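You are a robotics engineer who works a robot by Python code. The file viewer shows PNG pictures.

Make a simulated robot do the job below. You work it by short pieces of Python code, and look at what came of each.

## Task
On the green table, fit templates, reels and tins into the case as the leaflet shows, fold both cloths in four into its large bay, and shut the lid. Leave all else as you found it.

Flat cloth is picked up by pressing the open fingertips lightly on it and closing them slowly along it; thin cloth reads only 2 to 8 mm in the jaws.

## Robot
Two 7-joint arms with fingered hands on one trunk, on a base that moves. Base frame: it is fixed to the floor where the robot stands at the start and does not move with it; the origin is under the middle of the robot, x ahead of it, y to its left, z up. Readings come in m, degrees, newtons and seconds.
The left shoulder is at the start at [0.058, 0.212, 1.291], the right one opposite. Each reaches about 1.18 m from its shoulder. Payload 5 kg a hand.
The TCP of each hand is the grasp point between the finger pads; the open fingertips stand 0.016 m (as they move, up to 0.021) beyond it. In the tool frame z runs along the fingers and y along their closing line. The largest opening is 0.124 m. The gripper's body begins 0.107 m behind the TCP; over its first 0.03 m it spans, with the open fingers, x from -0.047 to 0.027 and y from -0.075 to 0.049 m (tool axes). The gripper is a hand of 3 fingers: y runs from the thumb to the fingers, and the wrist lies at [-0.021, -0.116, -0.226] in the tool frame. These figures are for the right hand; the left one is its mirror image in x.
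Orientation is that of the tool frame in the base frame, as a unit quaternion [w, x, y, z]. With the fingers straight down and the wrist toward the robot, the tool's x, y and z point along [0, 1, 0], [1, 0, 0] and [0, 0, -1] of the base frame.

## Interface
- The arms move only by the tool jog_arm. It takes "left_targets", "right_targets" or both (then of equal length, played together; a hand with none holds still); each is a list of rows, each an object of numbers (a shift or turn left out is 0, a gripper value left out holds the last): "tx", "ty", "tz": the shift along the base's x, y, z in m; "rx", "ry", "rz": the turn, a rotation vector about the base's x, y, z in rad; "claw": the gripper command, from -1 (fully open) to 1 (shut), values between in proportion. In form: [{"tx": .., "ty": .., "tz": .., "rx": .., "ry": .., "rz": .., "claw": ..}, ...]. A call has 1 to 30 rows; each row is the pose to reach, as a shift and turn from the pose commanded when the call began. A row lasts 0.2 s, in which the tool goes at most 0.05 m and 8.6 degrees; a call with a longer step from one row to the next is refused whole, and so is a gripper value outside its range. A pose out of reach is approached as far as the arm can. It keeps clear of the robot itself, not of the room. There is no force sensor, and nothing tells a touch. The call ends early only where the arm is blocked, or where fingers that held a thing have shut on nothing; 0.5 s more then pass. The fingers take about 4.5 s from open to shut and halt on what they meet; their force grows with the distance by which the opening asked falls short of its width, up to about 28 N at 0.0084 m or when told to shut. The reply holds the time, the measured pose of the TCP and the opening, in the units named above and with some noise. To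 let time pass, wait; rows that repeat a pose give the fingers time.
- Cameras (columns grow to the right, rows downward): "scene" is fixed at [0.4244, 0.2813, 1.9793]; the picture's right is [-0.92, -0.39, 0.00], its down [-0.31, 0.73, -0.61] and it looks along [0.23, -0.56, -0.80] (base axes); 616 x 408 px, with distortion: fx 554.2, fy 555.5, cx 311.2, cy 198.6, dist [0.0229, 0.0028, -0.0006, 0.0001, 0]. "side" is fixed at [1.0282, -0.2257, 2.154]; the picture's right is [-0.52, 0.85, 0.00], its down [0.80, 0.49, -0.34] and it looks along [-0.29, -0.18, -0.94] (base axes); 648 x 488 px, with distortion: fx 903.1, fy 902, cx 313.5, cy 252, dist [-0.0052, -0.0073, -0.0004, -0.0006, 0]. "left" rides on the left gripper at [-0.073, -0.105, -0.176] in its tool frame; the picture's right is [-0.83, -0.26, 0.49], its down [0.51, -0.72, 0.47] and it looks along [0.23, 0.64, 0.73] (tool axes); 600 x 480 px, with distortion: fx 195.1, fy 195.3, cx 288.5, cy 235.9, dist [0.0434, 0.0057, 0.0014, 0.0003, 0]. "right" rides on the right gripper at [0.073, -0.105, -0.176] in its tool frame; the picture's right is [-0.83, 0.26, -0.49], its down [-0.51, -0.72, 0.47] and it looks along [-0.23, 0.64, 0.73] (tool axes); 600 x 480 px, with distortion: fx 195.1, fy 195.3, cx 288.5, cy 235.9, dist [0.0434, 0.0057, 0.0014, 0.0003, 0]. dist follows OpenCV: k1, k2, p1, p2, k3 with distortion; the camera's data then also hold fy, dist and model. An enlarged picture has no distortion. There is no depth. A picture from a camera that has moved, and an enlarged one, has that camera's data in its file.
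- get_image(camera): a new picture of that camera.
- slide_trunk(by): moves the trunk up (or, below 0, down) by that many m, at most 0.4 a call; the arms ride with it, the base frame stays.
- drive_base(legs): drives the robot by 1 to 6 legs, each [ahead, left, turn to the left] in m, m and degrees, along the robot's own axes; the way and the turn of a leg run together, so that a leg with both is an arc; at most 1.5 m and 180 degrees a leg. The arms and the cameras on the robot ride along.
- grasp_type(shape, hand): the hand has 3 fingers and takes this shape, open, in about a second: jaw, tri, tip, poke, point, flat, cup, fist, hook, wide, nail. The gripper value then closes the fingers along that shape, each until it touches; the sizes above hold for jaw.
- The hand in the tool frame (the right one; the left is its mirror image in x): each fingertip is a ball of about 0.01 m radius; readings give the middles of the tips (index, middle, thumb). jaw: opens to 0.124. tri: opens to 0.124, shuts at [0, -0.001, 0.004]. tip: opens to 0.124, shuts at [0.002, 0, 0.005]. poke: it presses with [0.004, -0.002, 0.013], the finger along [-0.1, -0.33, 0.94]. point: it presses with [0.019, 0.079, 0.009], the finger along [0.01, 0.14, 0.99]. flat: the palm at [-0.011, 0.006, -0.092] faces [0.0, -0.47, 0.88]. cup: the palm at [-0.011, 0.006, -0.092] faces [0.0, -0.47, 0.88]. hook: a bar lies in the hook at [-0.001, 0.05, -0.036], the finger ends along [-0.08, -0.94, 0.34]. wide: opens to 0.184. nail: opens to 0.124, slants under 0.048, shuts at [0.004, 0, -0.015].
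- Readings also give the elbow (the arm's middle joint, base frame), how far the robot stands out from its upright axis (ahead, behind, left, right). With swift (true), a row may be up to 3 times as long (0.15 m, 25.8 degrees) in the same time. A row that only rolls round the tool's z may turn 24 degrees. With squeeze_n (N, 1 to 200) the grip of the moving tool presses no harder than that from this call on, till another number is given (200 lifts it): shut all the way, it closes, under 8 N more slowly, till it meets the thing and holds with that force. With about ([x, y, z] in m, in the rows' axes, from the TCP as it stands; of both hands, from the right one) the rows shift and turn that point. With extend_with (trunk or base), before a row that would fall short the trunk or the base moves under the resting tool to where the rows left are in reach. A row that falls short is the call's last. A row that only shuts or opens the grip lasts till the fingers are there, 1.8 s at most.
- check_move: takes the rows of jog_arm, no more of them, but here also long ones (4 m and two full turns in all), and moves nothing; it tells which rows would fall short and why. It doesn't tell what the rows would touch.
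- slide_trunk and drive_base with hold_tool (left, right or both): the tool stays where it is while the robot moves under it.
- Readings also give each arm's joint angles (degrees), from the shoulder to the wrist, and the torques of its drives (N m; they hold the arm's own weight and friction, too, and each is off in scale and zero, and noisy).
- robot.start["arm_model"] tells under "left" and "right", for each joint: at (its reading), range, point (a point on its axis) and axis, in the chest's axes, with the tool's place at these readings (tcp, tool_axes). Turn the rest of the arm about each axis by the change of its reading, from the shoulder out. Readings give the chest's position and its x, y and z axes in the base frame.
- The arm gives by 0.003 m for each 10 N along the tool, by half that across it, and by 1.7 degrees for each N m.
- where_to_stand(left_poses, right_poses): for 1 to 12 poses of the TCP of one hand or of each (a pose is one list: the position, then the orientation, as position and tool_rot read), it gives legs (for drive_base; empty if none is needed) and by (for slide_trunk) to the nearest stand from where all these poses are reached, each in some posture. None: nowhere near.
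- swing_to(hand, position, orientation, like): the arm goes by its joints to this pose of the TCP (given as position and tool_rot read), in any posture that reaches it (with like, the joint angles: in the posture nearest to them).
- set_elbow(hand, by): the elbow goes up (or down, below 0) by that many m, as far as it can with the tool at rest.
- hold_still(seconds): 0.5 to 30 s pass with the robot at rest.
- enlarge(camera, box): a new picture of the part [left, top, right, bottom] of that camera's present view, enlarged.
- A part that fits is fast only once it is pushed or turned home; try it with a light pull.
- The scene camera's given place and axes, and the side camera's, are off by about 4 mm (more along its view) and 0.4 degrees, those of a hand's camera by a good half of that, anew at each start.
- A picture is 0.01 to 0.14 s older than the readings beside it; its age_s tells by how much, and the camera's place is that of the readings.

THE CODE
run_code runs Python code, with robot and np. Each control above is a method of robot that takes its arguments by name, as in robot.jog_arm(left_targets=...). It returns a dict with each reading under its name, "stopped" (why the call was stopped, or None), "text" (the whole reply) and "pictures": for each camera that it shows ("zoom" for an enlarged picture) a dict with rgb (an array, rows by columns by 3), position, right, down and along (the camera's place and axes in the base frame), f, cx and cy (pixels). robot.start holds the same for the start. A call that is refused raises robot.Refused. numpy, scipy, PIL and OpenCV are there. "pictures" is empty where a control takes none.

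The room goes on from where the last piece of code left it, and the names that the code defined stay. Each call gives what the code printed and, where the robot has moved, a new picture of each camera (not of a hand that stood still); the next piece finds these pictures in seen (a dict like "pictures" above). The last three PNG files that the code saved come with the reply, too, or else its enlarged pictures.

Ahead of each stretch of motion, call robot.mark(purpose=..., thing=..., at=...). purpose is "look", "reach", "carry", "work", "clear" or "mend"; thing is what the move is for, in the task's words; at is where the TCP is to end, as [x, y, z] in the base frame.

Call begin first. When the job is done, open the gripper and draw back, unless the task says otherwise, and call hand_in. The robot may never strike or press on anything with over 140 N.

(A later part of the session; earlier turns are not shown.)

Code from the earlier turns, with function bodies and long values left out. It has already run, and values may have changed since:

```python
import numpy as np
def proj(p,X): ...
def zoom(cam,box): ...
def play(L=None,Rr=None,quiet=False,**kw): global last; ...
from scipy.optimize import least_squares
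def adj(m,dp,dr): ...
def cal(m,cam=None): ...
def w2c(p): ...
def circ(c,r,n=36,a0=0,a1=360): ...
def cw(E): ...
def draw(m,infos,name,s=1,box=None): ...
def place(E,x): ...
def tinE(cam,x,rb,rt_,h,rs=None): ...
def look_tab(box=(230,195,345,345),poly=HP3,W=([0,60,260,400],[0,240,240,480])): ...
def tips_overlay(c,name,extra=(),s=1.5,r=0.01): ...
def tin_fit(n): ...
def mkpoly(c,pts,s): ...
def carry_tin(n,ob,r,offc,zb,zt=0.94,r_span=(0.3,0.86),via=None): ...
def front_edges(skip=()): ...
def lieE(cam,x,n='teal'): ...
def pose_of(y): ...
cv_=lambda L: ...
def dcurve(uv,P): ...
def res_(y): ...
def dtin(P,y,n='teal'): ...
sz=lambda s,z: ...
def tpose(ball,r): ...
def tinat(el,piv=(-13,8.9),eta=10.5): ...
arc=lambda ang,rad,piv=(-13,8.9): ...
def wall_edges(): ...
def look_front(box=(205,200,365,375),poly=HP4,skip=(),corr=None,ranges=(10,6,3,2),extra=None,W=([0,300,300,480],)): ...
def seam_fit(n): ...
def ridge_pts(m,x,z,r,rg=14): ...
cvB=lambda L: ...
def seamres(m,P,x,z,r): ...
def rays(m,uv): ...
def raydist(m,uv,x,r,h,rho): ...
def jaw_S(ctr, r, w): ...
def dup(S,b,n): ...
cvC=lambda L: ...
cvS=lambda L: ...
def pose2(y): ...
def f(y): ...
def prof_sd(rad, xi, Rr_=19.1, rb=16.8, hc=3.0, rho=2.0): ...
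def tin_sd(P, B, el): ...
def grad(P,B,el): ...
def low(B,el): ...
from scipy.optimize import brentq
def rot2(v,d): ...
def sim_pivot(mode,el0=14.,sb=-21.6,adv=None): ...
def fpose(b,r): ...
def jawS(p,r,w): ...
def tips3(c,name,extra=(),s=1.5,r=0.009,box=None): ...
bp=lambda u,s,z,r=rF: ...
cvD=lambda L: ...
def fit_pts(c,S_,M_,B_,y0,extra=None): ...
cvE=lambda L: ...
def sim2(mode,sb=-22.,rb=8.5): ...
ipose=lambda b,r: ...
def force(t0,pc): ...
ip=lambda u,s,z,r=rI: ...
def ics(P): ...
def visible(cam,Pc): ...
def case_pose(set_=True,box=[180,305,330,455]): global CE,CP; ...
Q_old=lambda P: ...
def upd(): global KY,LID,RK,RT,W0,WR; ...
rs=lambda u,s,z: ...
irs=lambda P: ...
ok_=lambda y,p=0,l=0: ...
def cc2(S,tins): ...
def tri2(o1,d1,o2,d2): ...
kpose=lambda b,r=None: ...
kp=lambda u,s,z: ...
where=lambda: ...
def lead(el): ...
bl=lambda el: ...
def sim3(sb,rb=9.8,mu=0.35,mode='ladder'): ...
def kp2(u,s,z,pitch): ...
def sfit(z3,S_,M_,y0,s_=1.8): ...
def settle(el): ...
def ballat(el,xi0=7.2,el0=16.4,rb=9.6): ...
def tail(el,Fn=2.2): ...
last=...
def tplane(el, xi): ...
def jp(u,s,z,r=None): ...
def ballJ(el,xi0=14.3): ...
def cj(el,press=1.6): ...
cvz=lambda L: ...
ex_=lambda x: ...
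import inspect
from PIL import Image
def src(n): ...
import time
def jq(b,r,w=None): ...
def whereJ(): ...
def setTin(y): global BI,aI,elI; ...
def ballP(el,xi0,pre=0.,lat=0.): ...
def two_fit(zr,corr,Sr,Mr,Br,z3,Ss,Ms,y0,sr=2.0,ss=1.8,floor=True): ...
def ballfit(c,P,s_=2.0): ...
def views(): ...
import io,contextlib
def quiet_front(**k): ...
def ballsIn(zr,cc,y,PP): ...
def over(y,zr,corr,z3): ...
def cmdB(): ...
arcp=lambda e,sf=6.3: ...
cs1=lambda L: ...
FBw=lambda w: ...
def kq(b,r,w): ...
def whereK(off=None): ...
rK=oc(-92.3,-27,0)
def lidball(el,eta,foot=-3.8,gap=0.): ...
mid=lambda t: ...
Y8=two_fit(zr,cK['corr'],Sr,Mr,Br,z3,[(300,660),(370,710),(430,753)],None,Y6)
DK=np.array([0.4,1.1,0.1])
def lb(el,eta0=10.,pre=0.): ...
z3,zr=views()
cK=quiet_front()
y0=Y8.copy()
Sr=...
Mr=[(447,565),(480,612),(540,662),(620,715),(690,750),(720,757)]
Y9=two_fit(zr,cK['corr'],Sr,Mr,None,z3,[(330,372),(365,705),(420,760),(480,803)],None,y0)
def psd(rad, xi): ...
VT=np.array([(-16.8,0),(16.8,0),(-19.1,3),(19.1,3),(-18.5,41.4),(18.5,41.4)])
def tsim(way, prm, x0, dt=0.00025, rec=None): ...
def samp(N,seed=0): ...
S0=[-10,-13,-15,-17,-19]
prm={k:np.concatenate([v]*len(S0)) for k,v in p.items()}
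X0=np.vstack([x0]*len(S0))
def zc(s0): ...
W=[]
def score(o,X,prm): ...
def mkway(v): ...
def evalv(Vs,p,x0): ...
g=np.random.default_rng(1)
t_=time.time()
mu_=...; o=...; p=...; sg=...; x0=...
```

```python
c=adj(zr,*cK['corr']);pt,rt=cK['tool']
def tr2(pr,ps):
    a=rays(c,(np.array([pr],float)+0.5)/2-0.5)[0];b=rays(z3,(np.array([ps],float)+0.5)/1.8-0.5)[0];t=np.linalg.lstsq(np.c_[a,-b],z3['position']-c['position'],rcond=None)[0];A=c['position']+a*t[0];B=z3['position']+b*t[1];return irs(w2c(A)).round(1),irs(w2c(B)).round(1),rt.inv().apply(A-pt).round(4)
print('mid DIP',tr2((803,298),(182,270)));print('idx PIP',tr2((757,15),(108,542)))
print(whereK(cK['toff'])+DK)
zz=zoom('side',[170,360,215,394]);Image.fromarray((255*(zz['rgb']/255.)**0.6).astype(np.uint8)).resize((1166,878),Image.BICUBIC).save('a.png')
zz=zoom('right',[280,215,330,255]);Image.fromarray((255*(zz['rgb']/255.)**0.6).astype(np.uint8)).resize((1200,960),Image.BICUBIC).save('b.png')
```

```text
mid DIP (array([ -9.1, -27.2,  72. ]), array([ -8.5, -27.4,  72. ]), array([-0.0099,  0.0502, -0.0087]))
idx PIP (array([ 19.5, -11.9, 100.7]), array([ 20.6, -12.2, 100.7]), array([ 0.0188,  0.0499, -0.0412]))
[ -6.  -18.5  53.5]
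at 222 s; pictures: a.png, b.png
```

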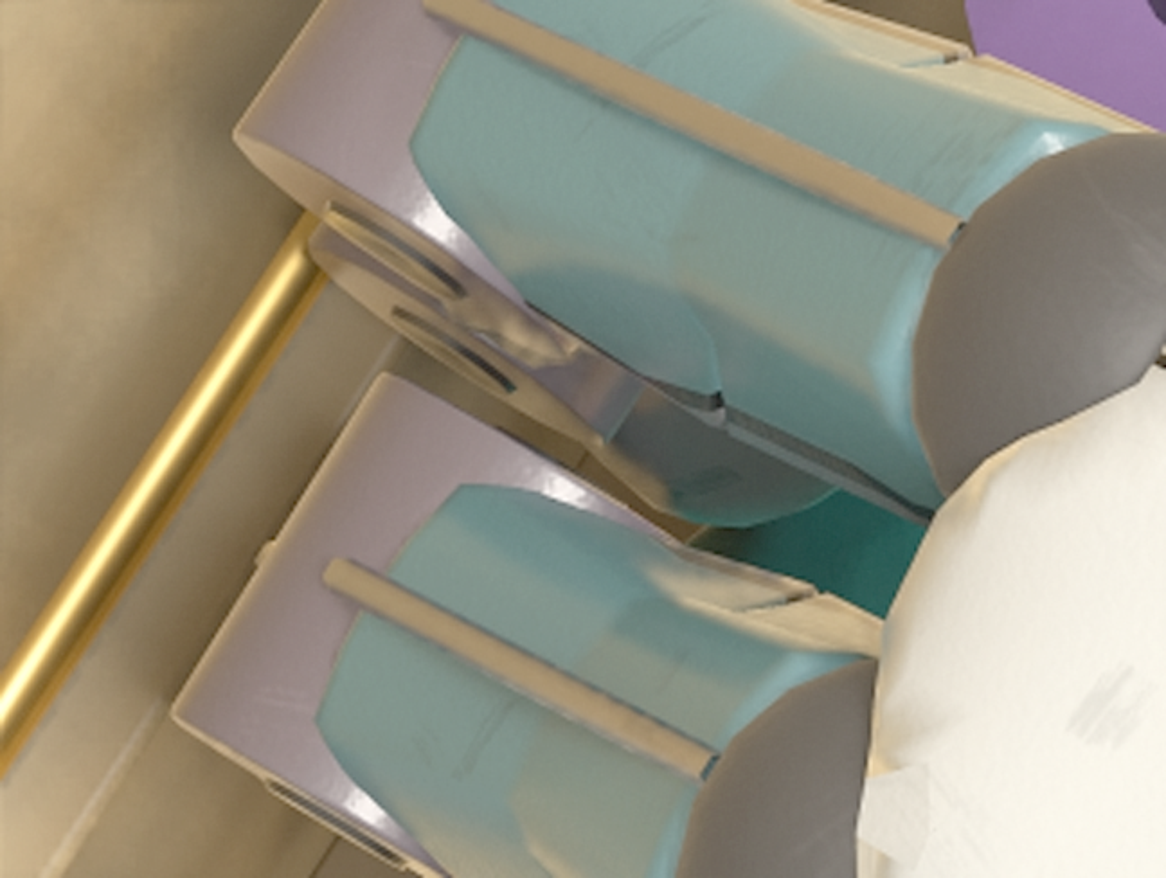

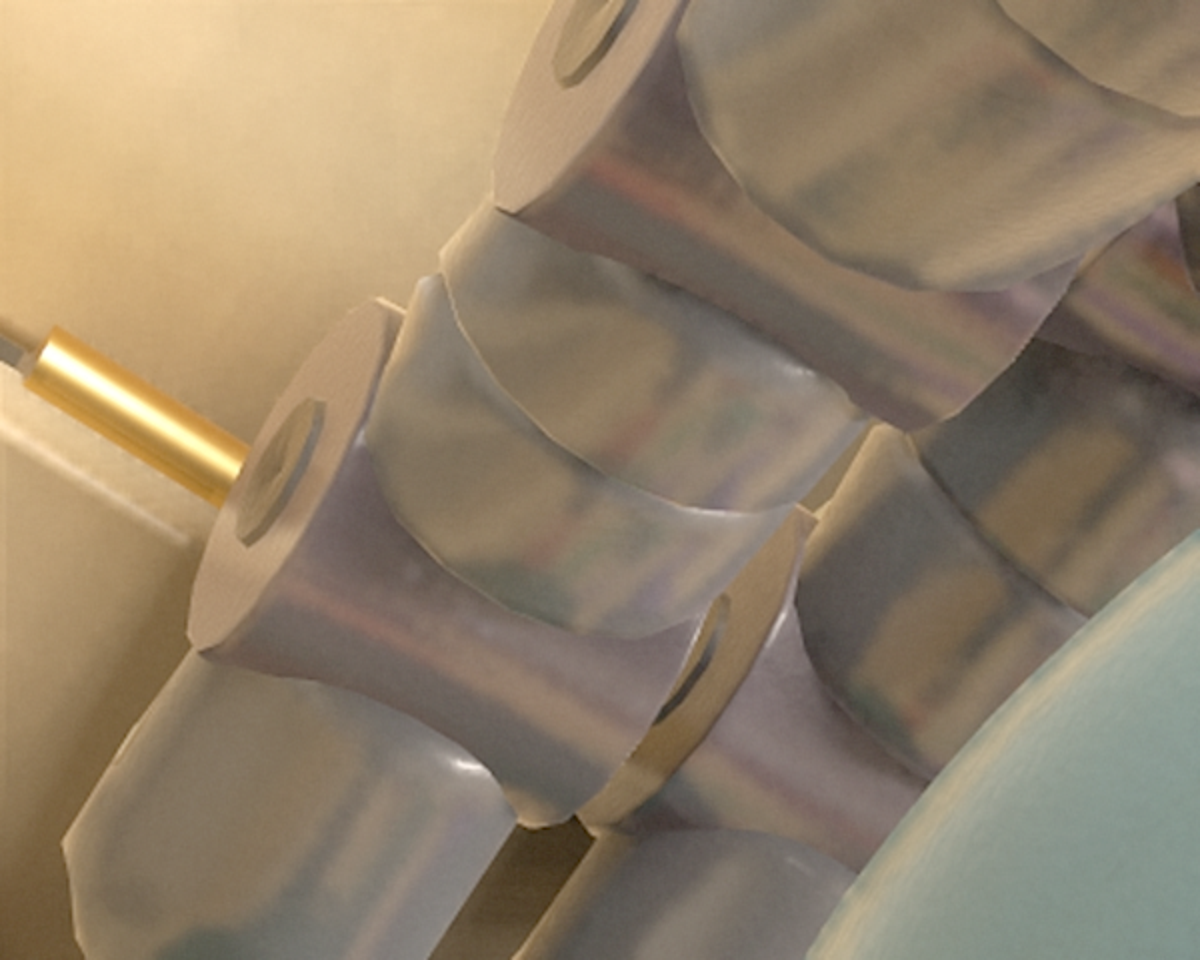

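```python
def mkway(v):
    s0=v[0];z=np.interp(s0,[-21,-19,-17,-15,-13,-10],[47.2,48.6,49.7,50.5,51.1,52.1]);ss=np.array([-10,-6,-2,4,10.,14]);ss=np.maximum(ss,s0+2)
    return np.array([(s0,z+3),(s0,z-v[1])]+[(a,b) for a,b in zip(ss,v[2:8])]+[(v[8],v[9]),(v[8],v[9]+5),(v[8],v[9]+12),(v[8],v[9]+12)])
def cem(mu_,sg,lo,its=10,n=30):
    for it in range(its):
        p,x0=samp(n,100+it);Vs=mu_+sg*g.standard_normal((70,len(mu_)));Vs[:,0]=np.clip(Vs[:,0],lo,-8);Vs[0]=mu_
        sc,ok,o=evalv(Vs,p,x0);m_=sc.mean(1);i=np.argsort(-m_)[:10];mu_=Vs[i].mean(0);sg=0.6*sg+0.4*Vs[i].std(0)+0.05
    p,x0=samp(300,7);sc,ok,o=evalv(mu_[None],p,x0);print(mu_.round(1),'ok',ok.mean().round(2),'rim',((sc>0)&~ok).mean().round(2),'bad',(sc<-0.5).mean().round(2));return mu_,p,sc[0],ok[0],o[:,0]
t_=time.time()
m1,p,sc,ok,o=cem(np.array([-15,3,44.5,46,50,54.5,56.5,57.5,18,58.]),np.array([0.5,1,2,2,2,2,2,2,2,2.]),-15)
print(time.time()-t_)
for nm,a in(('muf',p['muf']),('muw',p['muw']),('ez',p['err'][:,1]),('es',p['err'][:,0])):
    q=np.quantile(a,[0,.25,.5,.75,1]);print(nm,[(round(q[i],2),ok[(a>=q[i])&(a<=q[i+1])].mean().round(2),(sc<-0.5)[(a>=q[i])&(a<=q[i+1])].mean().round(2)) for i in range(4)])
print(o[-1][sc<-0.5][:20,:3].round(0).tolist())
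print(np.median(o[:,ok],1).round(1))
```

```text
[-15.    3.3  43.8  45.9  49.3  56.2  57.   61.4  12.5  59.4] ok 0.33 rim 0.32 bad 0.34
57.63850450515747
muf [(np.float64(0.25), np.float64(0.21), np.float64(0.11)), (np.float64(0.35), np.float64(0.39), np.float64(0.31)), (np.float64(0.46), np.float64(0.32), np.float64(0.59)), (np.float64(0.56), np.float64(0.41), np.float64(0.37))]
muw [(np.float64(0.27), np.float64(0.87), np.float64(0.05)), (np.float64(0.32), np.float64(0.45), np.float64(0.29)), (np.float64(0.36), np.float64(0.01), np.float64(0.48)), (np.float64(0.41), np.float64(0.0), np.float64(0.55))]
ez [(np.float64(-1.99), np.float64(0.39), np.float64(0.51)), (np.float64(-1.05), np.float64(0.33), np.float64(0.23)), (np.float64(-0.2), np.float64(0.39), np.float64(0.21)), (np.float64(0.92), np.float64(0.23), np.float64(0.43))]
es [(np.float64(-1.0), np.float64(0.44), np.float64(0.24)), (np.float64(-0.43), np.float64(0.27), np.float64(0.35)), (np.float64(0.01), np.float64(0.31), np.float64(0.37)), (np.float64(0.47), np.float64(0.32), np.float64(0.41))]
[[21.0, 9.0, 0.0], [11.0, 19.0, -91.0], [10.0, 19.0, -91.0], [13.0, 16.0, -64.0], [9.0, 19.0, -91.0], [9.0, 19.0, -91.0], [10.0, 19.0, -91.0], [9.0, 19.0, -91.0], [9.0, 19.0, -91.0], [10.0, 19.0, -91.0], [10.0, 19.0, -91.0], [9.0, 19.0, -91.0], [9.0, 19.0, -91.0], [10.0, 12.0, -47.0], [9.0, 19.0, -91.0], [9.0, 19.0, -91.0], [9.0, 19.0, -91.0], [11.0, 13.0, -51.0], [10.0, 19.0, -91.0], [9.0, 19.0, -91.0]]
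[[ 12.6   4.7 -18.9   6.  -12.4]
 [ 24.4   8.5 -31.6   7.2 -10.4]
 [ 25.9   8.8 -28.4   7.7 -10.2]
 [ 25.9   8.6 -21.4   7.3 -10.9]
 [ 25.5   8.9 -10.    2.6 -12.9]
 [ 25.7   8.5  -2.5   4.7 -13.6]
 [ 27.7   8.9  -0.1   0.  -13.7]
 [ 27.7   8.8  -1.7   1.5 -14. ]
 [ 27.7   8.9  -0.1   0.  -15.2]
 [ 27.7   8.9  -0.1   0.  -15.2]
 [ 27.7   8.9  -0.1   0.  -15.2]]
at 222 s; pictures: none, as the robot has not moved
```

```python
def mkway(v):
    s0=v[0];z=np.interp(s0,[-21,-19,-17,-15,-13,-10],[47.2,48.6,49.7,50.5,51.1,52.1])
    return np.array([(s0,z+3),(v[1],v[2]),(v[3],v[4]),(v[5],v[6]),(v[7],v[8]),(v[7],v[8]+5),(v[7],v[8]+12),(v[7],v[8]+12)])
def score(o,X,prm):
    s,z,t=o[-1,:,0],o[-1,:,1],o[-1,:,2];ok=(t<-25)&(t>-38.5)
    sc=np.where((t<-12)&(t>-38.5),0.2+np.clip((-t-18)/12,0,1),-1.5)
    return sc-0.03*np.maximum(o[:,:,3].max(0)-12,0),ok
t_=time.time()
mS1,p,sc,ok,o=cem(np.array([-15,-14.5,49,-12,47.5,-9,47,-8,48.]),np.array([0.5,1,1.5,1.5,1.5,2,1.5,2,1.5]),-15,its=10)
print(time.time()-t_)
def rep():
    for nm,a in(('muf',p['muf']),('muw',p['muw']),('ez',p['err'][:,1]),('es',p['err'][:,0])):
        q=np.quantile(a,[0,.25,.5,.75,1]);print(nm,[(float(round(q[i],2)),float(ok[(a>=q[i])&(a<=q[i+1])].mean().round(2)),float((sc<-0.5)[(a>=q[i])&(a<=q[i+1])].mean().round(2))) for i in range(4)])
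    print(np.median(o[:,ok],1).round(1));print(np.quantile(o[-1,:,2],[0.05,0.25,0.5,0.75,0.95]).round(1))
rep()
```

```text
[-14.6 -16.8  49.  -10.8  47.6  -5.4  47.8 -12.7  47.6] ok 0.33 rim 0.66 bad 0.01
37.30472135543823
muf [(0.25, 0.19, 0.0), (0.35, 0.33, 0.01), (0.46, 0.33, 0.01), (0.56, 0.45, 0.03)]
muw [(0.27, 0.81, 0.05), (0.32, 0.45, 0.0), (0.36, 0.04, 0.0), (0.41, 0.0, 0.0)]
ez [(-1.99, 0.36, 0.03), (-1.05, 0.36, 0.0), (-0.2, 0.39, 0.03), (0.92, 0.2, 0.0)]
es [(-1.0, 0.43, 0.03), (-0.43, 0.28, 0.01), (0.01, 0.31, 0.01), (0.47, 0.29, 0.0)]
[[ 12.4   5.1 -18.8   2.1 -13.6]
 [ 20.7   6.9 -24.2   2.8 -11.8]
 [ 22.3   7.1 -21.2   7.5 -11. ]
 [ 21.8   8.  -28.8   0.5 -11.1]
 [ 21.9   7.6 -27.2   0.  -10.1]
 [ 21.9   7.6 -27.2   0.   -6.9]
 [ 21.9   7.6 -27.2   0.   -6.9]]
[-31.3 -26.  -23.5 -21.6 -18. ]
at 222 s; pictures: none, as the robot has not moved
```

```python
def mkway(v):
    s0=v[0];z=np.interp(s0,[-21,-19,-17,-15,-13,-10],[47.2,48.6,49.7,50.5,51.1,52.1]);ss=np.array([-11,-6,-1,4,9.,14]);ss=np.maximum(ss,s0+2)
    return np.array([(s0,z+3),(s0,z-v[1])]+[(a,b) for a,b in zip(ss,v[2:8])]+[(v[8],v[9]),(v[8]-1,v[9]+5),(v[8]-1,v[9]+12),(v[8]-1,v[9]+12)])
def score(o,X,prm):
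    s,z,t=o[-1,:,0],o[-1,:,1],o[-1,:,2];mg=np.minimum(s-prm['rim'],prm['far']-s)
    ok=(np.abs(t)<4)&(z>8)&(mg>0)
    sc=np.where(ok,1+0.1*np.clip(mg,0,3),np.where((t<-12)&(t>-39),0.2+0.3*np.clip((-t-17)/15,0,1),np.where((np.abs(t)<4)&(z<1)&(s>50),1.3,-1.0)))
    return sc-0.03*np.maximum(o[:,:,3].max(0)-12,0),ok
t_=time.time()
m2,p,sc,ok,o=cem(np.array([-15,2,48.5,50.5,53,55.5,56.5,56.5,20,56.5]),np.array([0.3,1,1,1,1,1,1,1,1.5,1.]),-15,its=9)
print(time.time()-t_);rep()
k=~ok;print(np.c_[p['muf'],p['muw'],p['err'],o[8,:,:],o[-1,:,:3]][k][:25].round(2))
```

```text
[-15.    1.8  45.8  48.8  52.9  54.5  58.6  58.4  16.5  57.8] ok 0.32 rim 0.27 bad 0.41
49.47981595993042
muf [(0.25, 0.08, 0.25), (0.35, 0.37, 0.39), (0.46, 0.33, 0.57), (0.56, 0.51, 0.43)]
muw [(0.27, 0.76, 0.15), (0.32, 0.43, 0.29), (0.36, 0.08, 0.6), (0.41, 0.03, 0.6)]
ez [(-1.99, 0.37, 0.55), (-1.05, 0.35, 0.49), (-0.2, 0.37, 0.37), (0.92, 0.2, 0.23)]
es [(-1.0, 0.45, 0.24), (-0.43, 0.28, 0.41), (0.01, 0.29, 0.45), (0.47, 0.27, 0.53)]
[[ 12.5   4.9 -18.3   3.5 -12.4]
 [ 17.3   5.6 -22.    7.2 -11.1]
 [ 21.8   7.2 -20.9   5.1 -10.9]
 [ 22.    7.8 -13.4   4.2 -12. ]
 [ 23.    8.   -7.7   5.8 -12.6]
 [ 24.2   8.7  -1.4   2.4 -14.2]
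 [ 28.5   8.6  -0.5   4.  -14.2]
 [ 30.5   8.6  -0.    5.3 -14. ]
 [ 30.5   8.9  -0.    0.  -15.1]
 [ 30.5   8.9  -0.    0.  -15.1]
 [ 30.5   8.9  -0.    0.  -15.1]]
[-90.9 -90.9 -18.6  -0.    1.1]
[[  0.56   0.41  -0.41  -1.58  21.28   8.81   0.1    0.    -6.29  10.07  19.11 -90.89]
 [  0.34   0.41   0.8   -1.28  11.99   6.74 -22.65   0.    25.01  12.57   5.22 -18.27]
 [  0.37   0.4    0.79  -0.76  13.74   7.5  -27.03   0.    27.    10.29  12.23 -46.99]
 [  0.6    0.35   0.87  -0.87  21.03   8.59  -5.14   0.     0.08  10.37  19.12 -90.89]
 [  0.25   0.34  -0.49   1.02  18.63   8.91 -32.2    0.    26.21  19.62   6.88 -24.26]
 [  0.58   0.35  -1.     1.97  20.15   6.94 -24.54   0.    18.88  20.12   6.94 -24.59]
 [  0.44   0.42   0.93  -1.87  21.02   8.96   2.18   0.    -6.56  21.02   8.96   2.18]
 [  0.37   0.37   0.53  -0.81  19.23   6.65 -20.29   0.    16.04   9.2   19.11 -90.89]
 [  0.36   0.34  -0.88   1.21  20.45   6.96 -23.35   0.    17.26  20.37   6.88 -24.35]
 [  0.35   0.37   0.41   1.7   18.25   6.15 -21.65   0.    19.35  18.25   6.15 -21.65]
 [  0.43   0.4    0.83   0.38  18.23   9.65 -35.23   0.    29.27   9.35  19.12 -90.89]
 [  0.45   0.34   0.94  -0.6   20.71   8.49  -7.5    0.     2.71  10.86  19.12 -90.89]
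 [  0.47   0.42   0.43  -0.58  22.07   8.92   1.34   0.    -7.38  22.07   8.92   1.34]
 [  0.65   0.44   0.73   0.53  19.74  10.55 -39.14   0.    30.52  10.23  19.11 -90.89]
 [  0.57   0.34   0.68   1.46  18.94  11.1  -41.68   0.    33.22  10.33  19.11 -90.89]
 [  0.65   0.41  -0.8   -1.24  21.99   8.65  -3.63   0.    -3.96   9.06  19.1  -90.86]
 [  0.34   0.45   0.45  -1.99  12.77   6.9  -10.     0.    12.39  13.25   5.31 -18.55]
 [  0.5    0.4   -0.23   1.4   21.11   9.45 -34.47   0.    26.19  22.2    7.37 -26.16]
 [  0.27   0.42   0.99   0.5   12.04   5.07 -17.67   0.    21.93  12.04   5.07 -17.67]
 [  0.26   0.44   0.12   1.96  12.83   5.06 -17.66   0.    20.78  12.83   5.06 -17.66]
 [  0.45   0.37  -0.27  -0.39  21.73   8.56  -5.94   0.    -0.95   9.6   19.12 -90.89]
 [  0.35   0.35  -0.35   0.55  18.69   6.24 -21.57   0.    17.76  18.56   6.25 -21.95]
 [  0.25   0.41  -0.75   0.75  12.25   5.16 -18.05   0.    20.49  12.25   5.16 -18.05]
 [  0.33   0.3    0.83  -0.19  20.17   7.26 -22.54   0.    17.51  11.66  19.12 -90.89]
 [  0.53   0.43  -0.63  -1.25  22.13   8.76  -2.02   0.    -5.42   9.13  19.12 -90.89]]
at 222 s; pictures: none, as the robot has not moved
```

```python
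idx=np.where(~ok)[0]
print(mkway(m2).round(1).tolist())
for j in idx[[0,3,6,11]]:
    print(p['muf'][j].round(2),p['muw'][j].round(2),p['err'][j].round(1),p['rim'][j].round(1));print(o[:,j].round(1).tolist())
```

```text
[[-15.0, 53.5], [-15.0, 48.7], [-11.0, 45.8], [-6.0, 48.8], [-1.0, 52.9], [4.0, 54.5], [9.0, 58.6], [14.0, 58.4], [16.5, 57.8], [15.5, 62.8], [15.5, 69.8], [15.5, 69.8]]
0.56 0.41 [-0.4 -1.6] 24.1
[[12.7, 4.9, -19.1, 5.1, -12.7], [13.1, 4.4, -17.9, 12.6, -11.1], [18.1, 5.7, -17.9, 9.1, -10.6], [18.2, 6.7, -10.3, 8.3, -11.4], [19.5, 7.3, -5.3, 9.5, -11.7], [21.3, 8.4, 0.1, 6.0, -12.9], [21.5, 8.7, 2.5, 7.7, -10.1], [21.5, 8.8, 4.4, 9.5, -9.0], [21.3, 8.8, 0.1, 0.0, -6.3], [15.4, 14.8, -59.2, 0.0, 45.6], [10.1, 19.1, -90.9, 0.0, 49.0]]
0.6 0.35 [ 0.9 -0.9] 23.9
[[12.1, 4.8, -18.8, 5.1, -10.9], [12.6, 4.4, -17.5, 12.5, -9.5], [18.8, 6.0, -18.7, 8.4, -9.2], [19.1, 7.0, -11.2, 7.3, -10.1], [19.6, 7.4, -5.1, 8.6, -10.5], [21.0, 8.5, 0.4, 4.9, -11.5], [21.1, 8.9, 4.3, 7.1, -9.9], [21.1, 9.0, 6.1, 8.7, -8.8], [21.0, 8.6, -5.1, 0.0, 0.1], [11.4, 19.0, -91.3, 0.0, 49.8], [10.4, 19.1, -90.9, 0.0, 49.7]]
0.44 0.42 [ 0.9 -1.9] 24.0
[[12.9, 4.9, -19.5, 6.3, -11.4], [13.3, 4.4, -18.1, 13.8, -10.0], [16.3, 5.2, -16.2, 11.0, -8.9], [15.8, 6.3, -8.7, 10.0, -8.9], [17.9, 7.2, -5.0, 10.5, -9.0], [20.9, 8.3, -1.1, 5.9, -10.1], [21.2, 8.5, 1.6, 7.5, -7.6], [21.2, 8.6, 3.0, 9.0, -6.2], [21.0, 9.0, 2.2, 0.0, -6.6], [21.0, 9.0, 2.2, 0.0, -6.8], [21.0, 9.0, 2.2, 0.0, -6.8]]
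0.45 0.34 [ 0.9 -0.6] 23.5
[[12.2, 4.9, -19.0, 4.7, -10.7], [13.2, 4.6, -18.1, 11.8, -9.4], [18.9, 6.2, -18.7, 8.2, -9.2], [19.3, 7.1, -11.3, 6.9, -10.1], [19.8, 7.5, -5.3, 8.1, -10.6], [20.7, 8.5, 0.0, 4.2, -10.8], [20.7, 8.7, 1.8, 5.3, -7.3], [20.6, 8.8, 3.1, 6.8, -5.9], [20.7, 8.5, -7.5, 0.0, 2.7], [11.5, 19.1, -90.5, 0.0, 50.0], [10.9, 19.1, -90.9, 0.0, 50.0]]
at 222 s; pictures: none, as the robot has not moved
```

```python
s_=inspect.getsource(tsim)
s_=s_.replace("onb=(wx>rim)&(wx<far)&(8.9-wz<np.minimum(wx-rim,far-wx))","onb=(wx>rim)&(wx<far)&(8.9-wz<1.2)").replace("kw,kf=8.0","kw,kf=16.0")
s_=s_.replace("ne=nr*et/rad;","fix=(rad<18.0)&(xi<1.5);fix[2]=False;nr=np.where(fix,0,nr);nxi=np.where(fix&(dd<0),-1,nxi);dd=np.where(fix&(dd<0),-xi,dd);nxi=np.where(fix,-1,nxi);ne=nr*et/rad;")
exec(s_)
def evalv(Vs,p,x0):
    n=len(x0);prm={k:np.concatenate([v]*len(Vs)) for k,v in p.items()};W=np.concatenate([mkway(v)[:,None]+p['err'][None] for v in Vs],1)
    o,X=tsim(W,prm,np.vstack([x0]*len(Vs)),dt=3e-4);sc,ok=score(o,X,prm);return sc.reshape(-1,n),ok.reshape(-1,n),o.reshape(len(o),-1,n,5)
t_=time.time()
m2,p,sc,ok,o=cem(np.array([-15,2,47,49.5,53,55,56.5,56.5,19,56.5]),np.array([0.3,1,1,1,1,1,1,1,1.5,1.]),-15,its=9)
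print(time.time()-t_);rep()
idx=np.where(~ok)[0]
for j in idx[:6]:
    print(p['muf'][j].round(2),p['muw'][j].round(2),p['err'][j].round(1),p['rim'][j].round(1));print(o[:,j].round(1).tolist())
```

```text
[-13.7   2.3  50.2  48.6  51.9  55.4  57.1  55.8  19.3  56.8] ok 0.65 rim 0.26 bad 0.09
49.960965394973755
muf [(0.25, 0.07, 0.17), (0.35, 0.59, 0.13), (0.46, 0.96, 0.04), (0.56, 1.0, 0.0)]
muw [(0.27, 0.77, 0.12), (0.32, 0.67, 0.09), (0.36, 0.61, 0.04), (0.41, 0.56, 0.09)]
ez [(-1.99, 0.76, 0.15), (-1.05, 0.67, 0.08), (-0.2, 0.63, 0.08), (0.92, 0.56, 0.04)]
es [(-1.0, 0.61, 0.12), (-0.43, 0.67, 0.04), (0.01, 0.68, 0.09), (0.47, 0.65, 0.09)]
[[ 12.4   4.9 -18.3   5.  -11.1]
 [ 14.4   5.4 -18.8   2.2  -9.7]
 [ 17.9   6.  -19.6   7.7  -8.3]
 [ 18.2   7.  -12.6   7.9  -9. ]
 [ 18.8   8.   -5.8   6.1 -10. ]
 [ 20.9   8.5  -1.3   6.  -10.6]
 [ 24.6   8.5  -0.5   9.3 -10.1]
 [ 29.1   8.7   0.7   8.  -10.4]
 [ 30.    8.9  -0.    0.  -11.4]
 [ 30.    8.9  -0.    0.  -11.5]
 [ 30.    8.9  -0.    0.  -11.5]]
[-51.4 -17.7  -0.   -0.   -0. ]
0.34 0.41 [ 0.8 -1.3] 23.6
[[12.1, 4.9, -18.8, 7.2, -10.0], [12.2, 5.0, -17.5, 5.9, -8.1], [12.4, 4.8, -16.8, 11.8, -4.5], [12.1, 5.4, -14.0, 9.5, -1.0], [11.7, 6.9, -7.1, 7.6, -1.0], [11.6, 8.0, -2.6, 7.4, 0.3], [11.7, 9.1, 2.2, 12.2, 1.3], [11.9, 10.3, 7.0, 11.3, 2.6], [11.7, 8.0, -4.1, 0.0, 11.1], [11.4, 6.5, -22.8, 0.0, 30.9], [12.2, 5.2, -18.0, 0.0, 25.9]]
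0.37 0.4 [ 0.8 -0.8] 23.8
[[12.2, 5.0, -18.7, 6.2, -10.0], [12.3, 5.0, -17.5, 4.9, -8.1], [12.5, 4.8, -16.8, 10.8, -4.5], [12.1, 5.8, -12.2, 9.4, -2.5], [11.8, 7.2, -5.6, 7.4, -2.4], [11.8, 8.3, -1.6, 6.9, -0.7], [11.9, 9.3, 3.3, 11.7, 0.3], [12.0, 10.5, 7.9, 10.7, 1.7], [11.9, 7.6, -6.0, 0.0, 12.7], [10.9, 7.7, -27.5, 0.0, 35.2], [12.4, 5.2, -18.0, 0.0, 25.9]]
0.25 0.34 [-0.5  1. ] 24.1
[[12.1, 5.0, -17.9, 2.5, -11.2], [12.1, 5.1, -17.6, 0.9, -8.5], [12.2, 4.9, -17.2, 6.9, -4.7], [12.2, 5.0, -17.3, 3.5, 1.2], [12.1, 5.1, -17.6, 0.0, 7.4], [12.1, 5.1, -17.6, 0.0, 12.7], [11.8, 5.9, -12.3, 4.5, 12.5], [11.6, 7.5, -4.9, 4.2, 11.5], [10.4, 6.3, -22.0, 0.0, 28.1], [11.5, 5.0, -17.3, 0.0, 25.3], [11.5, 5.0, -17.3, 0.0, 25.3]]
0.37 0.37 [ 0.5 -0.8] 25.2
[[12.2, 4.7, -17.8, 6.0, -11.0], [14.4, 5.2, -18.2, 3.6, -9.9], [17.3, 5.6, -19.4, 8.6, -7.5], [17.1, 6.3, -14.2, 7.9, -6.0], [16.8, 7.4, -7.5, 6.2, -6.0], [16.7, 8.2, -2.3, 6.3, -5.2], [16.8, 8.6, 0.0, 10.4, -2.3], [16.8, 9.2, 2.9, 9.4, 0.6], [16.9, 8.0, -5.8, 0.0, 7.3], [12.1, 13.5, -53.4, 0.0, 47.8], [11.9, 13.8, -54.7, 0.0, 48.3]]
0.36 0.34 [-0.9  1.2] 24.8
[[12.6, 5.0, -17.7, 1.6, -12.2], [12.6, 5.0, -17.5, 0.0, -9.4], [15.1, 5.3, -18.6, 5.0, -6.7], [15.3, 5.5, -19.0, 1.9, -0.8], [15.2, 5.5, -19.3, 0.0, 5.5], [15.2, 5.5, -19.3, 0.0, 10.8], [15.0, 6.0, -14.9, 3.8, 11.2], [14.8, 7.3, -7.5, 3.6, 10.3], [13.7, 7.4, -26.1, 0.0, 27.9], [14.6, 5.4, -18.9, 0.0, 23.6], [14.6, 5.4, -18.9, 0.0, 23.6]]
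0.35 0.37 [0.4 1.7] 25.1
[[12.4, 4.9, -17.4, 1.5, -10.9], [12.4, 4.9, -17.2, 0.0, -8.1], [12.5, 4.8, -16.7, 5.8, -4.3], [12.4, 4.9, -16.9, 2.4, 1.6], [12.4, 4.9, -17.2, 0.0, 7.8], [12.4, 4.9, -17.2, 0.0, 13.1], [12.4, 4.9, -16.9, 2.2, 17.2], [12.4, 4.9, -17.2, 0.0, 22.9], [12.4, 4.9, -17.2, 0.0, 23.4], [12.4, 4.9, -17.2, 0.0, 25.5], [12.4, 4.9, -17.2, 0.0, 25.5]]
at 222 s; pictures: none, as the robot has not moved
```

```python
wK=0.05;UK=-4.8
kk=lambda s,z:kq(np.array([UK,s,z])-DK,rK,wK)
P=[kq(np.array([UK,-14.5,55.5])-DK,rK,0.045),kk(-14.3,55),kk(-14.3,52),kk(-14,49.2),kk(-11,48.9),kk(-8,48.9),kk(-6,49.3)]
for p_,r,c_ in P[::2]:
    S=jawS(p_,r,wK);print(cc2(S,[]),irs(S[0,:3]).round(1))
t0=np.array(last['right_joint torques'])
robot.mark(purpose='mend',thing='teal tin',at=P[-1][0].tolist())
res=play(None,P);print(whereK()+DK,res['right_fingertips']);force(t0,np.array(res['right_position'])+rK.apply(FBw(wK)))
zoom('side',[175,355,255,415]);zoom('right',[175,355,255,415]);z3,zr=views()
```

```text
(np.float64(0.005224849180309252), 'right') [ 0.5 47.5 25.5]
(np.float64(0.007652304921328576), 'right') [ 0.5 49.9 20.9]
(np.float64(0.010952304921328546), 'right') [ 0.5 53.2 17.8]
(np.float64(0.011870735352390836), 'r_purple') [ 0.5 58.2 18.2]
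right pos [ 0.8833 -0.4665  0.8433] err [ 0.0002 -0.0002 -0.0015] rot err [-0.2  0.  -0.2] open 0.0493 elbow [0.4842, -0.251, 1.2271] q [81.5, 37.1, -112.7, 42.7, 39.2, -78.2, 121.7]
t 224.0 stopped None
[-4.6 -6.2 48.2] [[0.0092, 0.0337, 0.0049], [-0.016, 0.034, 0.005], [-0.0004, -0.0359, 0.0038]]
force on hand (u,v,z) [ 0.5 -2.1  1. ] res [-0.   0.4  0.1  0.4 -0.1  0.  -0. ]
at 225 s; pictures: scene, right, side, a.png, b.png
```

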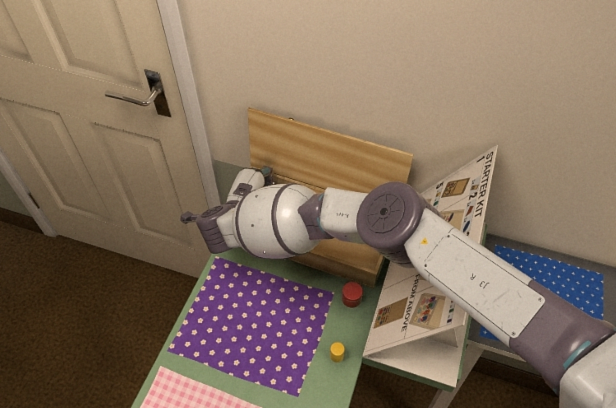

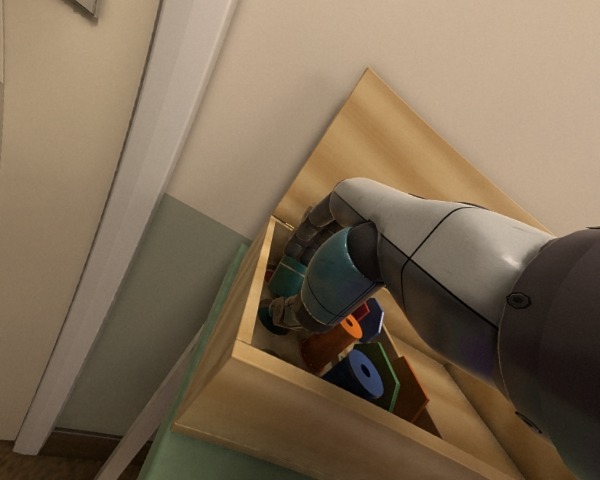

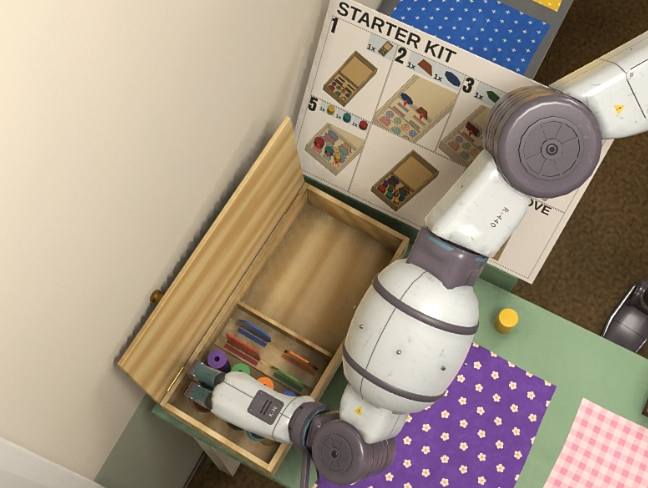

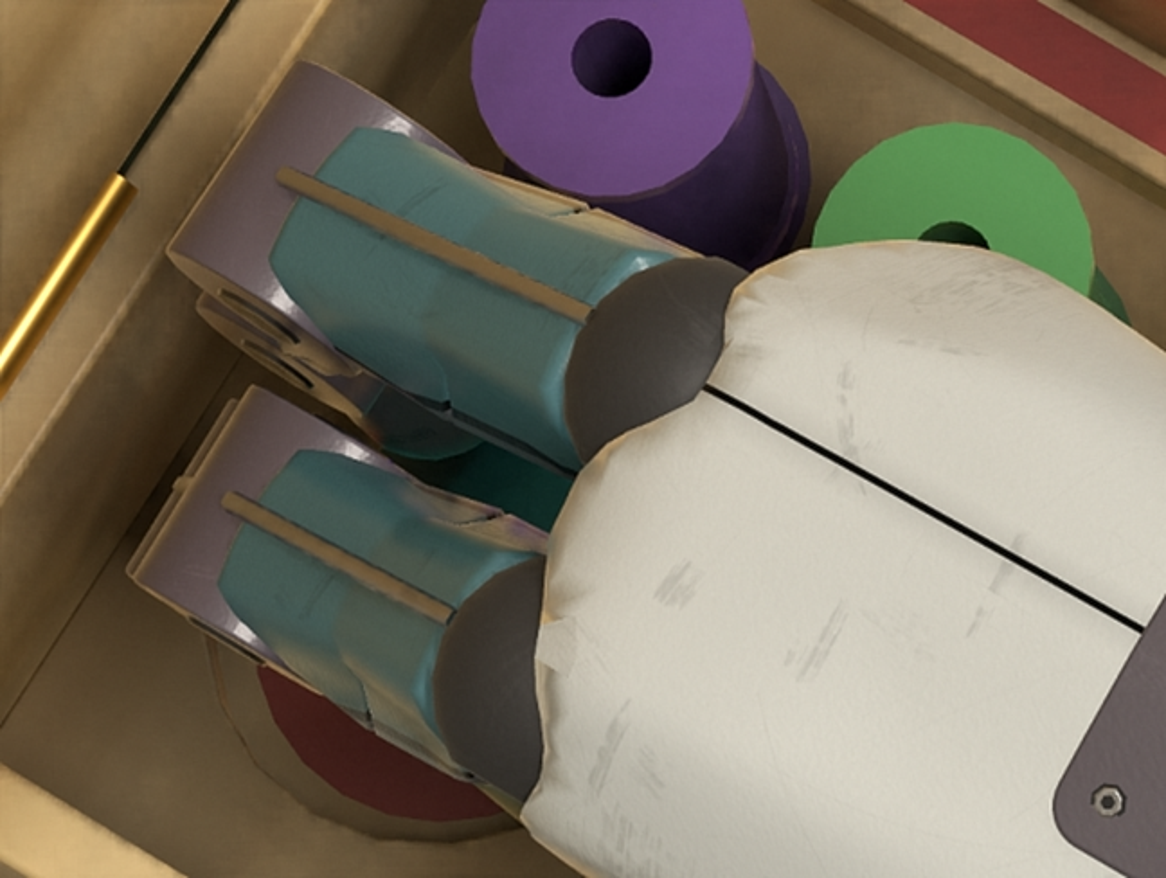

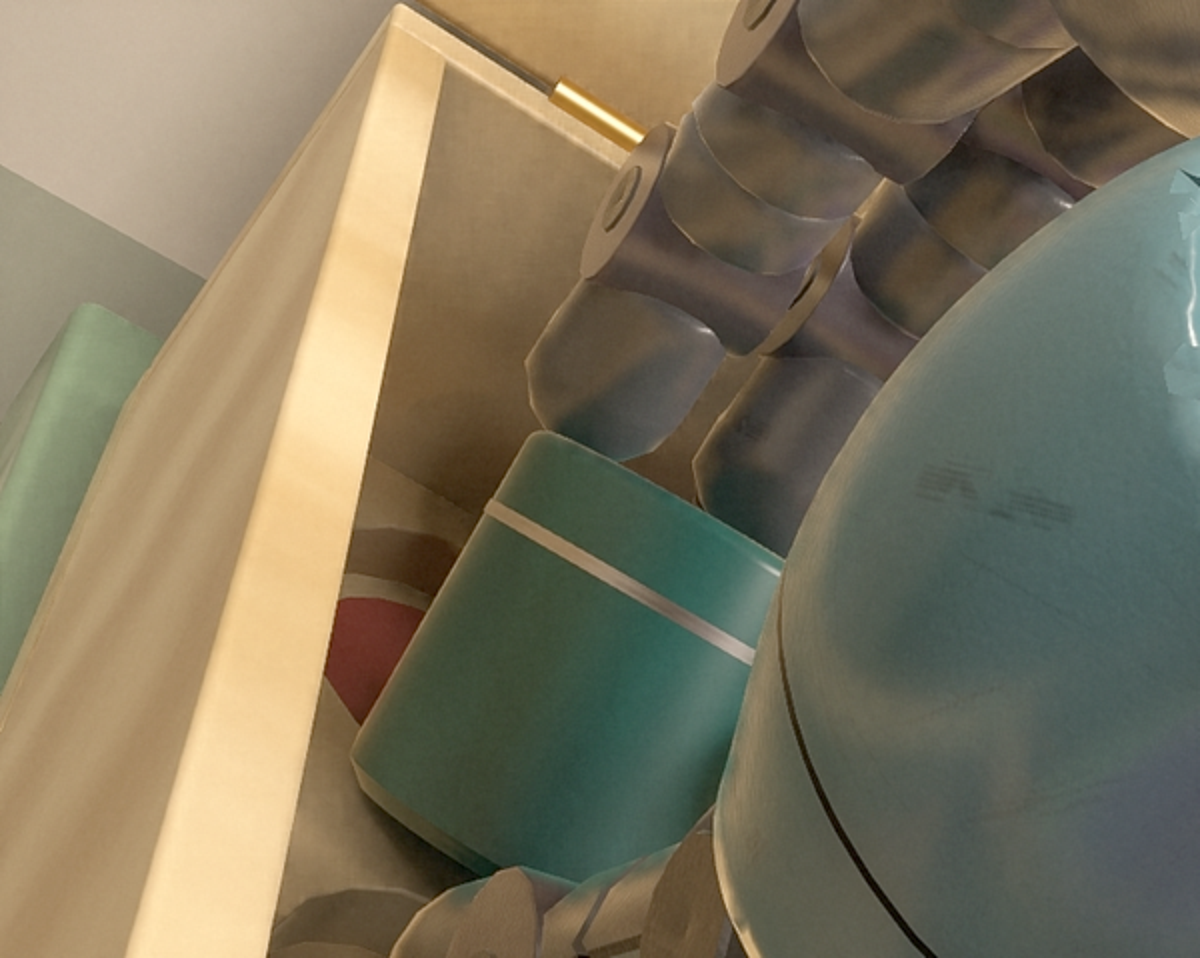

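```python
with contextlib.redirect_stdout(io.StringIO()): cK=quiet_front()
print(cK['toff'])
y0=Y9.copy();y0[4]=np.radians(62);y0[:3]=rs(-5,16,27)
Sr=[(353,750),(400,662),(450,572),(505,480),(528,440),(548,431),(600,453),(700,506),(775,554),(380,810),(440,855)];Mr=[(492,507),(560,548),(640,594),(720,639),(750,656)]
YA=two_fit(zr,cK['corr'],Sr,Mr,None,z3,[(470,458),(500,800)],None,y0,floor=False)
YB=two_fit(zr,cK['corr'],Sr,Mr,None,z3,[(470,458)],None,y0)
b=whereK(cK['toff'])+DK;x=pose2(YB);q=b-irs(x[:3]);e=YB[4];print(b,'eta',(q[1]*np.sin(e)+q[2]*np.cos(e)).round(1),'xi',(-q[1]*np.cos(e)+q[2]*np.sin(e)).round(1))
over(YB,zr,cK['corr'],z3)
```

```text
[ 0.0047 -0.0055 -0.0018]
centre [-2.5 24.6 30.9] base [-2.5 34.8 12.6] az,el [-93.1  60.9] rms 1.79
base lowest [-3.1 20.2  4.4] highest [-1.8 49.5 20.8]
chamfer lowest [-3.2 16.7  5.9] highest [-1.7 50.1 24.5]
lid lowest [-3.3 -1.3 39.4] highest [-1.9 31.  57.4]
centre [-2.4 24.3 29.9] base [-1.9 35.4 12. ] az,el [-95.4  58.2] rms 2.26
base lowest [-2.4 21.1  3.2] highest [-1.3 49.6 20.9]
chamfer lowest [-2.6 17.6  4.5] highest [-1.3 50.  24.7]
lid lowest [-3.5 -1.9 37.1] highest [-2.3 29.5 56.6]
[-4.4 -6.3 48.6] eta -16.1 xi 53.0
at 231 s; pictures: b.png, a.png
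```

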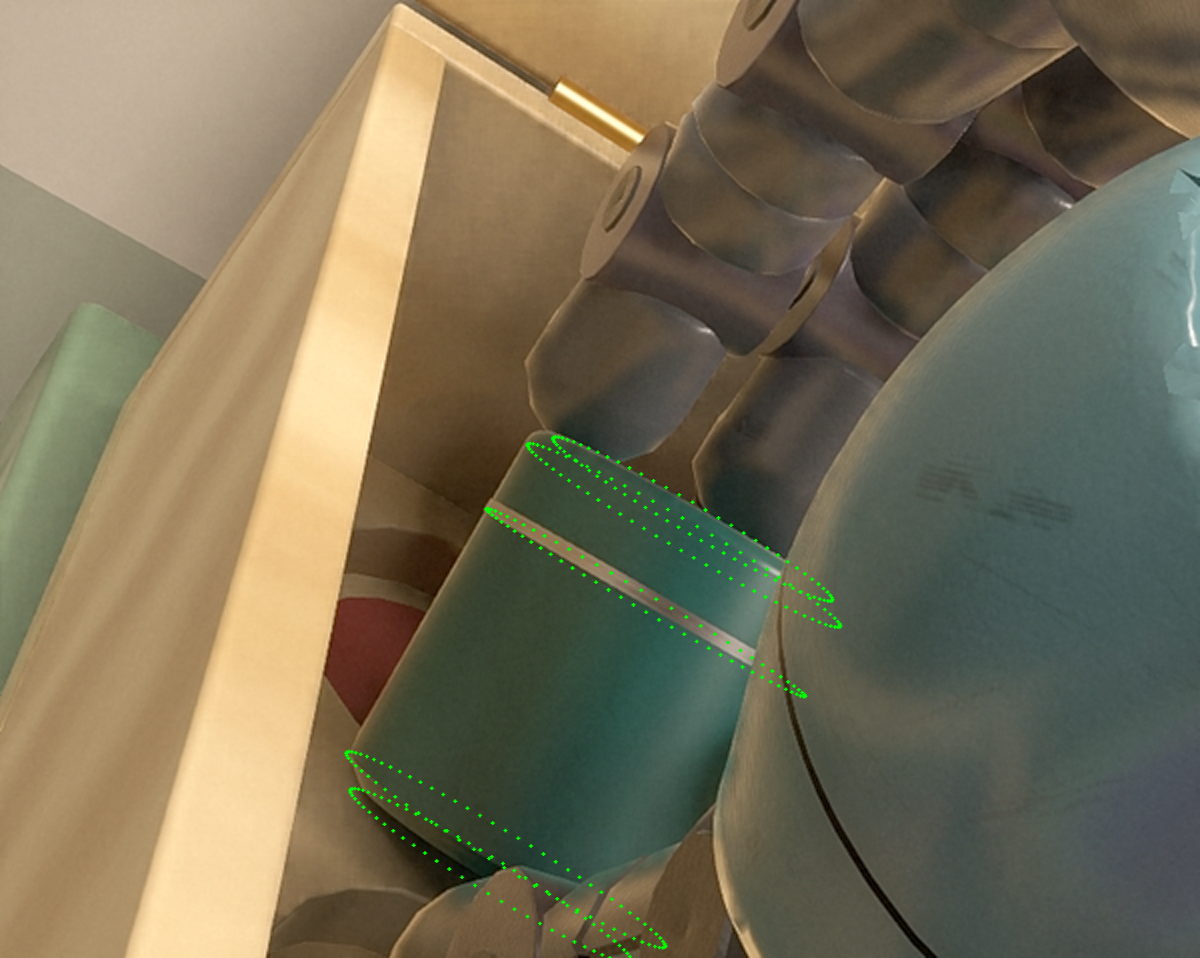

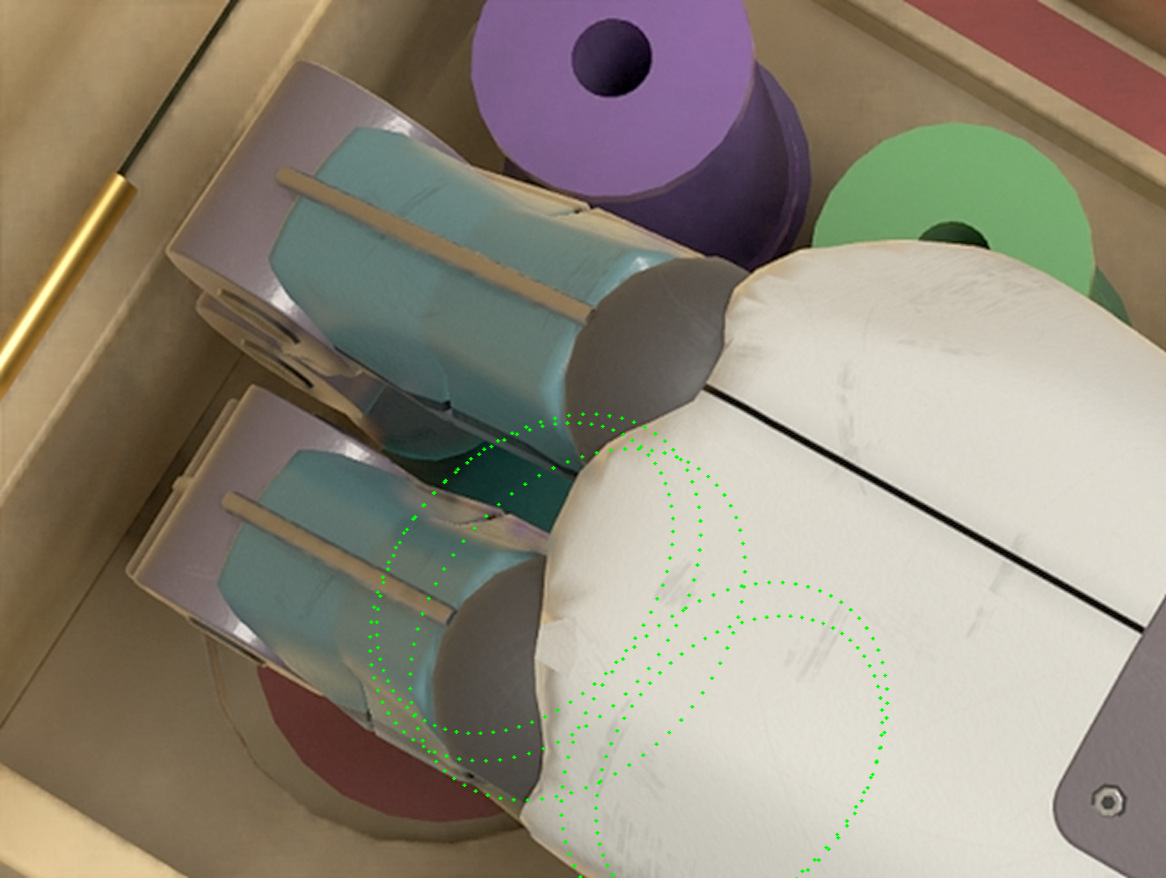

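```python
def rim_fit(zr,corr,Sr,Mr,y0,b=None,rim=24.5,mode='rim',extraS=None):
    c=adj(zr,*corr);cr=lambda L:(np.array(L,float)+0.5)/2-0.5
    def f(y):
        x=pose2(y);B=irs(x[:3]);e=y[4];r=[raydist(c,cr(Sr),x,0.0191,0.042,0.002),seamres(c,cr(Mr),x,0.0319,0.0194)]
        if mode=='rim': r.append([(-(rim-B[1])*np.cos(e)+(8.9-B[2])*np.sin(e))/0.5])
        if mode=='floor': r.append([low(B[1:],np.degrees(e))/0.3])
        if extraS: r.append(raydist(z3,cs1(extraS),x,0.0191,0.042,0.002))
        return np.concatenate(r)
    s=least_squares(f,y0,x_scale=np.r_[[0.001]*3,0.02,0.02],diff_step=1e-5);y=s.x;x=pose2(y);B=irs(x[:3]);e=y[4]
    print(mode,'base',B.round(1),'az,el',np.degrees(y[3:5]).round(1),'rms',s.fun.std().round(2),'foot',(B[1:]-16.8*np.array([np.sin(e),np.cos(e)])).round(1),'rim at',(B[1]+(8.9-B[2])*np.tan(e)).round(1))
    if b is not None: q=b-B;print('  ball eta',(q[1]*np.sin(e)+q[2]*np.cos(e)).round(1),'xi',(-q[1]*np.cos(e)+q[2]*np.sin(e)).round(1))
    return y
YB=rim_fit(zr,cK['corr'],Sr,Mr,y0,b);YC=rim_fit(zr,cK['corr'],Sr,Mr,y0,b,mode='floor')
zz=cal(zoom('side',[190,380,230,410]),'side');x=pose2(YB)
E=np.vstack([circ((0,0,z),r_,72) for z,r_ in((0.003,0.0191),(0.040,0.0191),(0.042,0.0171))]);X=cw(place(E,x))[:,:3]
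zz['rgb']=(255*(zz['rgb']/255.)**0.6).astype(np.uint8);draw(zz,[(proj(zz,X),np.ones(len(X),bool))],'a.png',s=1.8)
z3,zr=cal(zoom('side',[175,355,255,415]),'side'),zoom('right',[245,215,335,305]);c=adj(zr,*cK['corr']);draw(c,[(proj(c,X),np.ones(len(X),bool))],'b.png',s=2)
```

```text
rim base [-3.8 30.3 10.4] az,el [-91.2  62. ] rms 0.91 foot [15.4  2.5] rim at 27.4
  ball eta -14.4 xi 50.9
floor base [-4.2 28.5  8.9] az,el [-92.7  60. ] rms 0.79 foot [14.   0.5] rim at 28.5
  ball eta -10.3 xi 51.8
at 231 s; pictures: a.png, b.png
```

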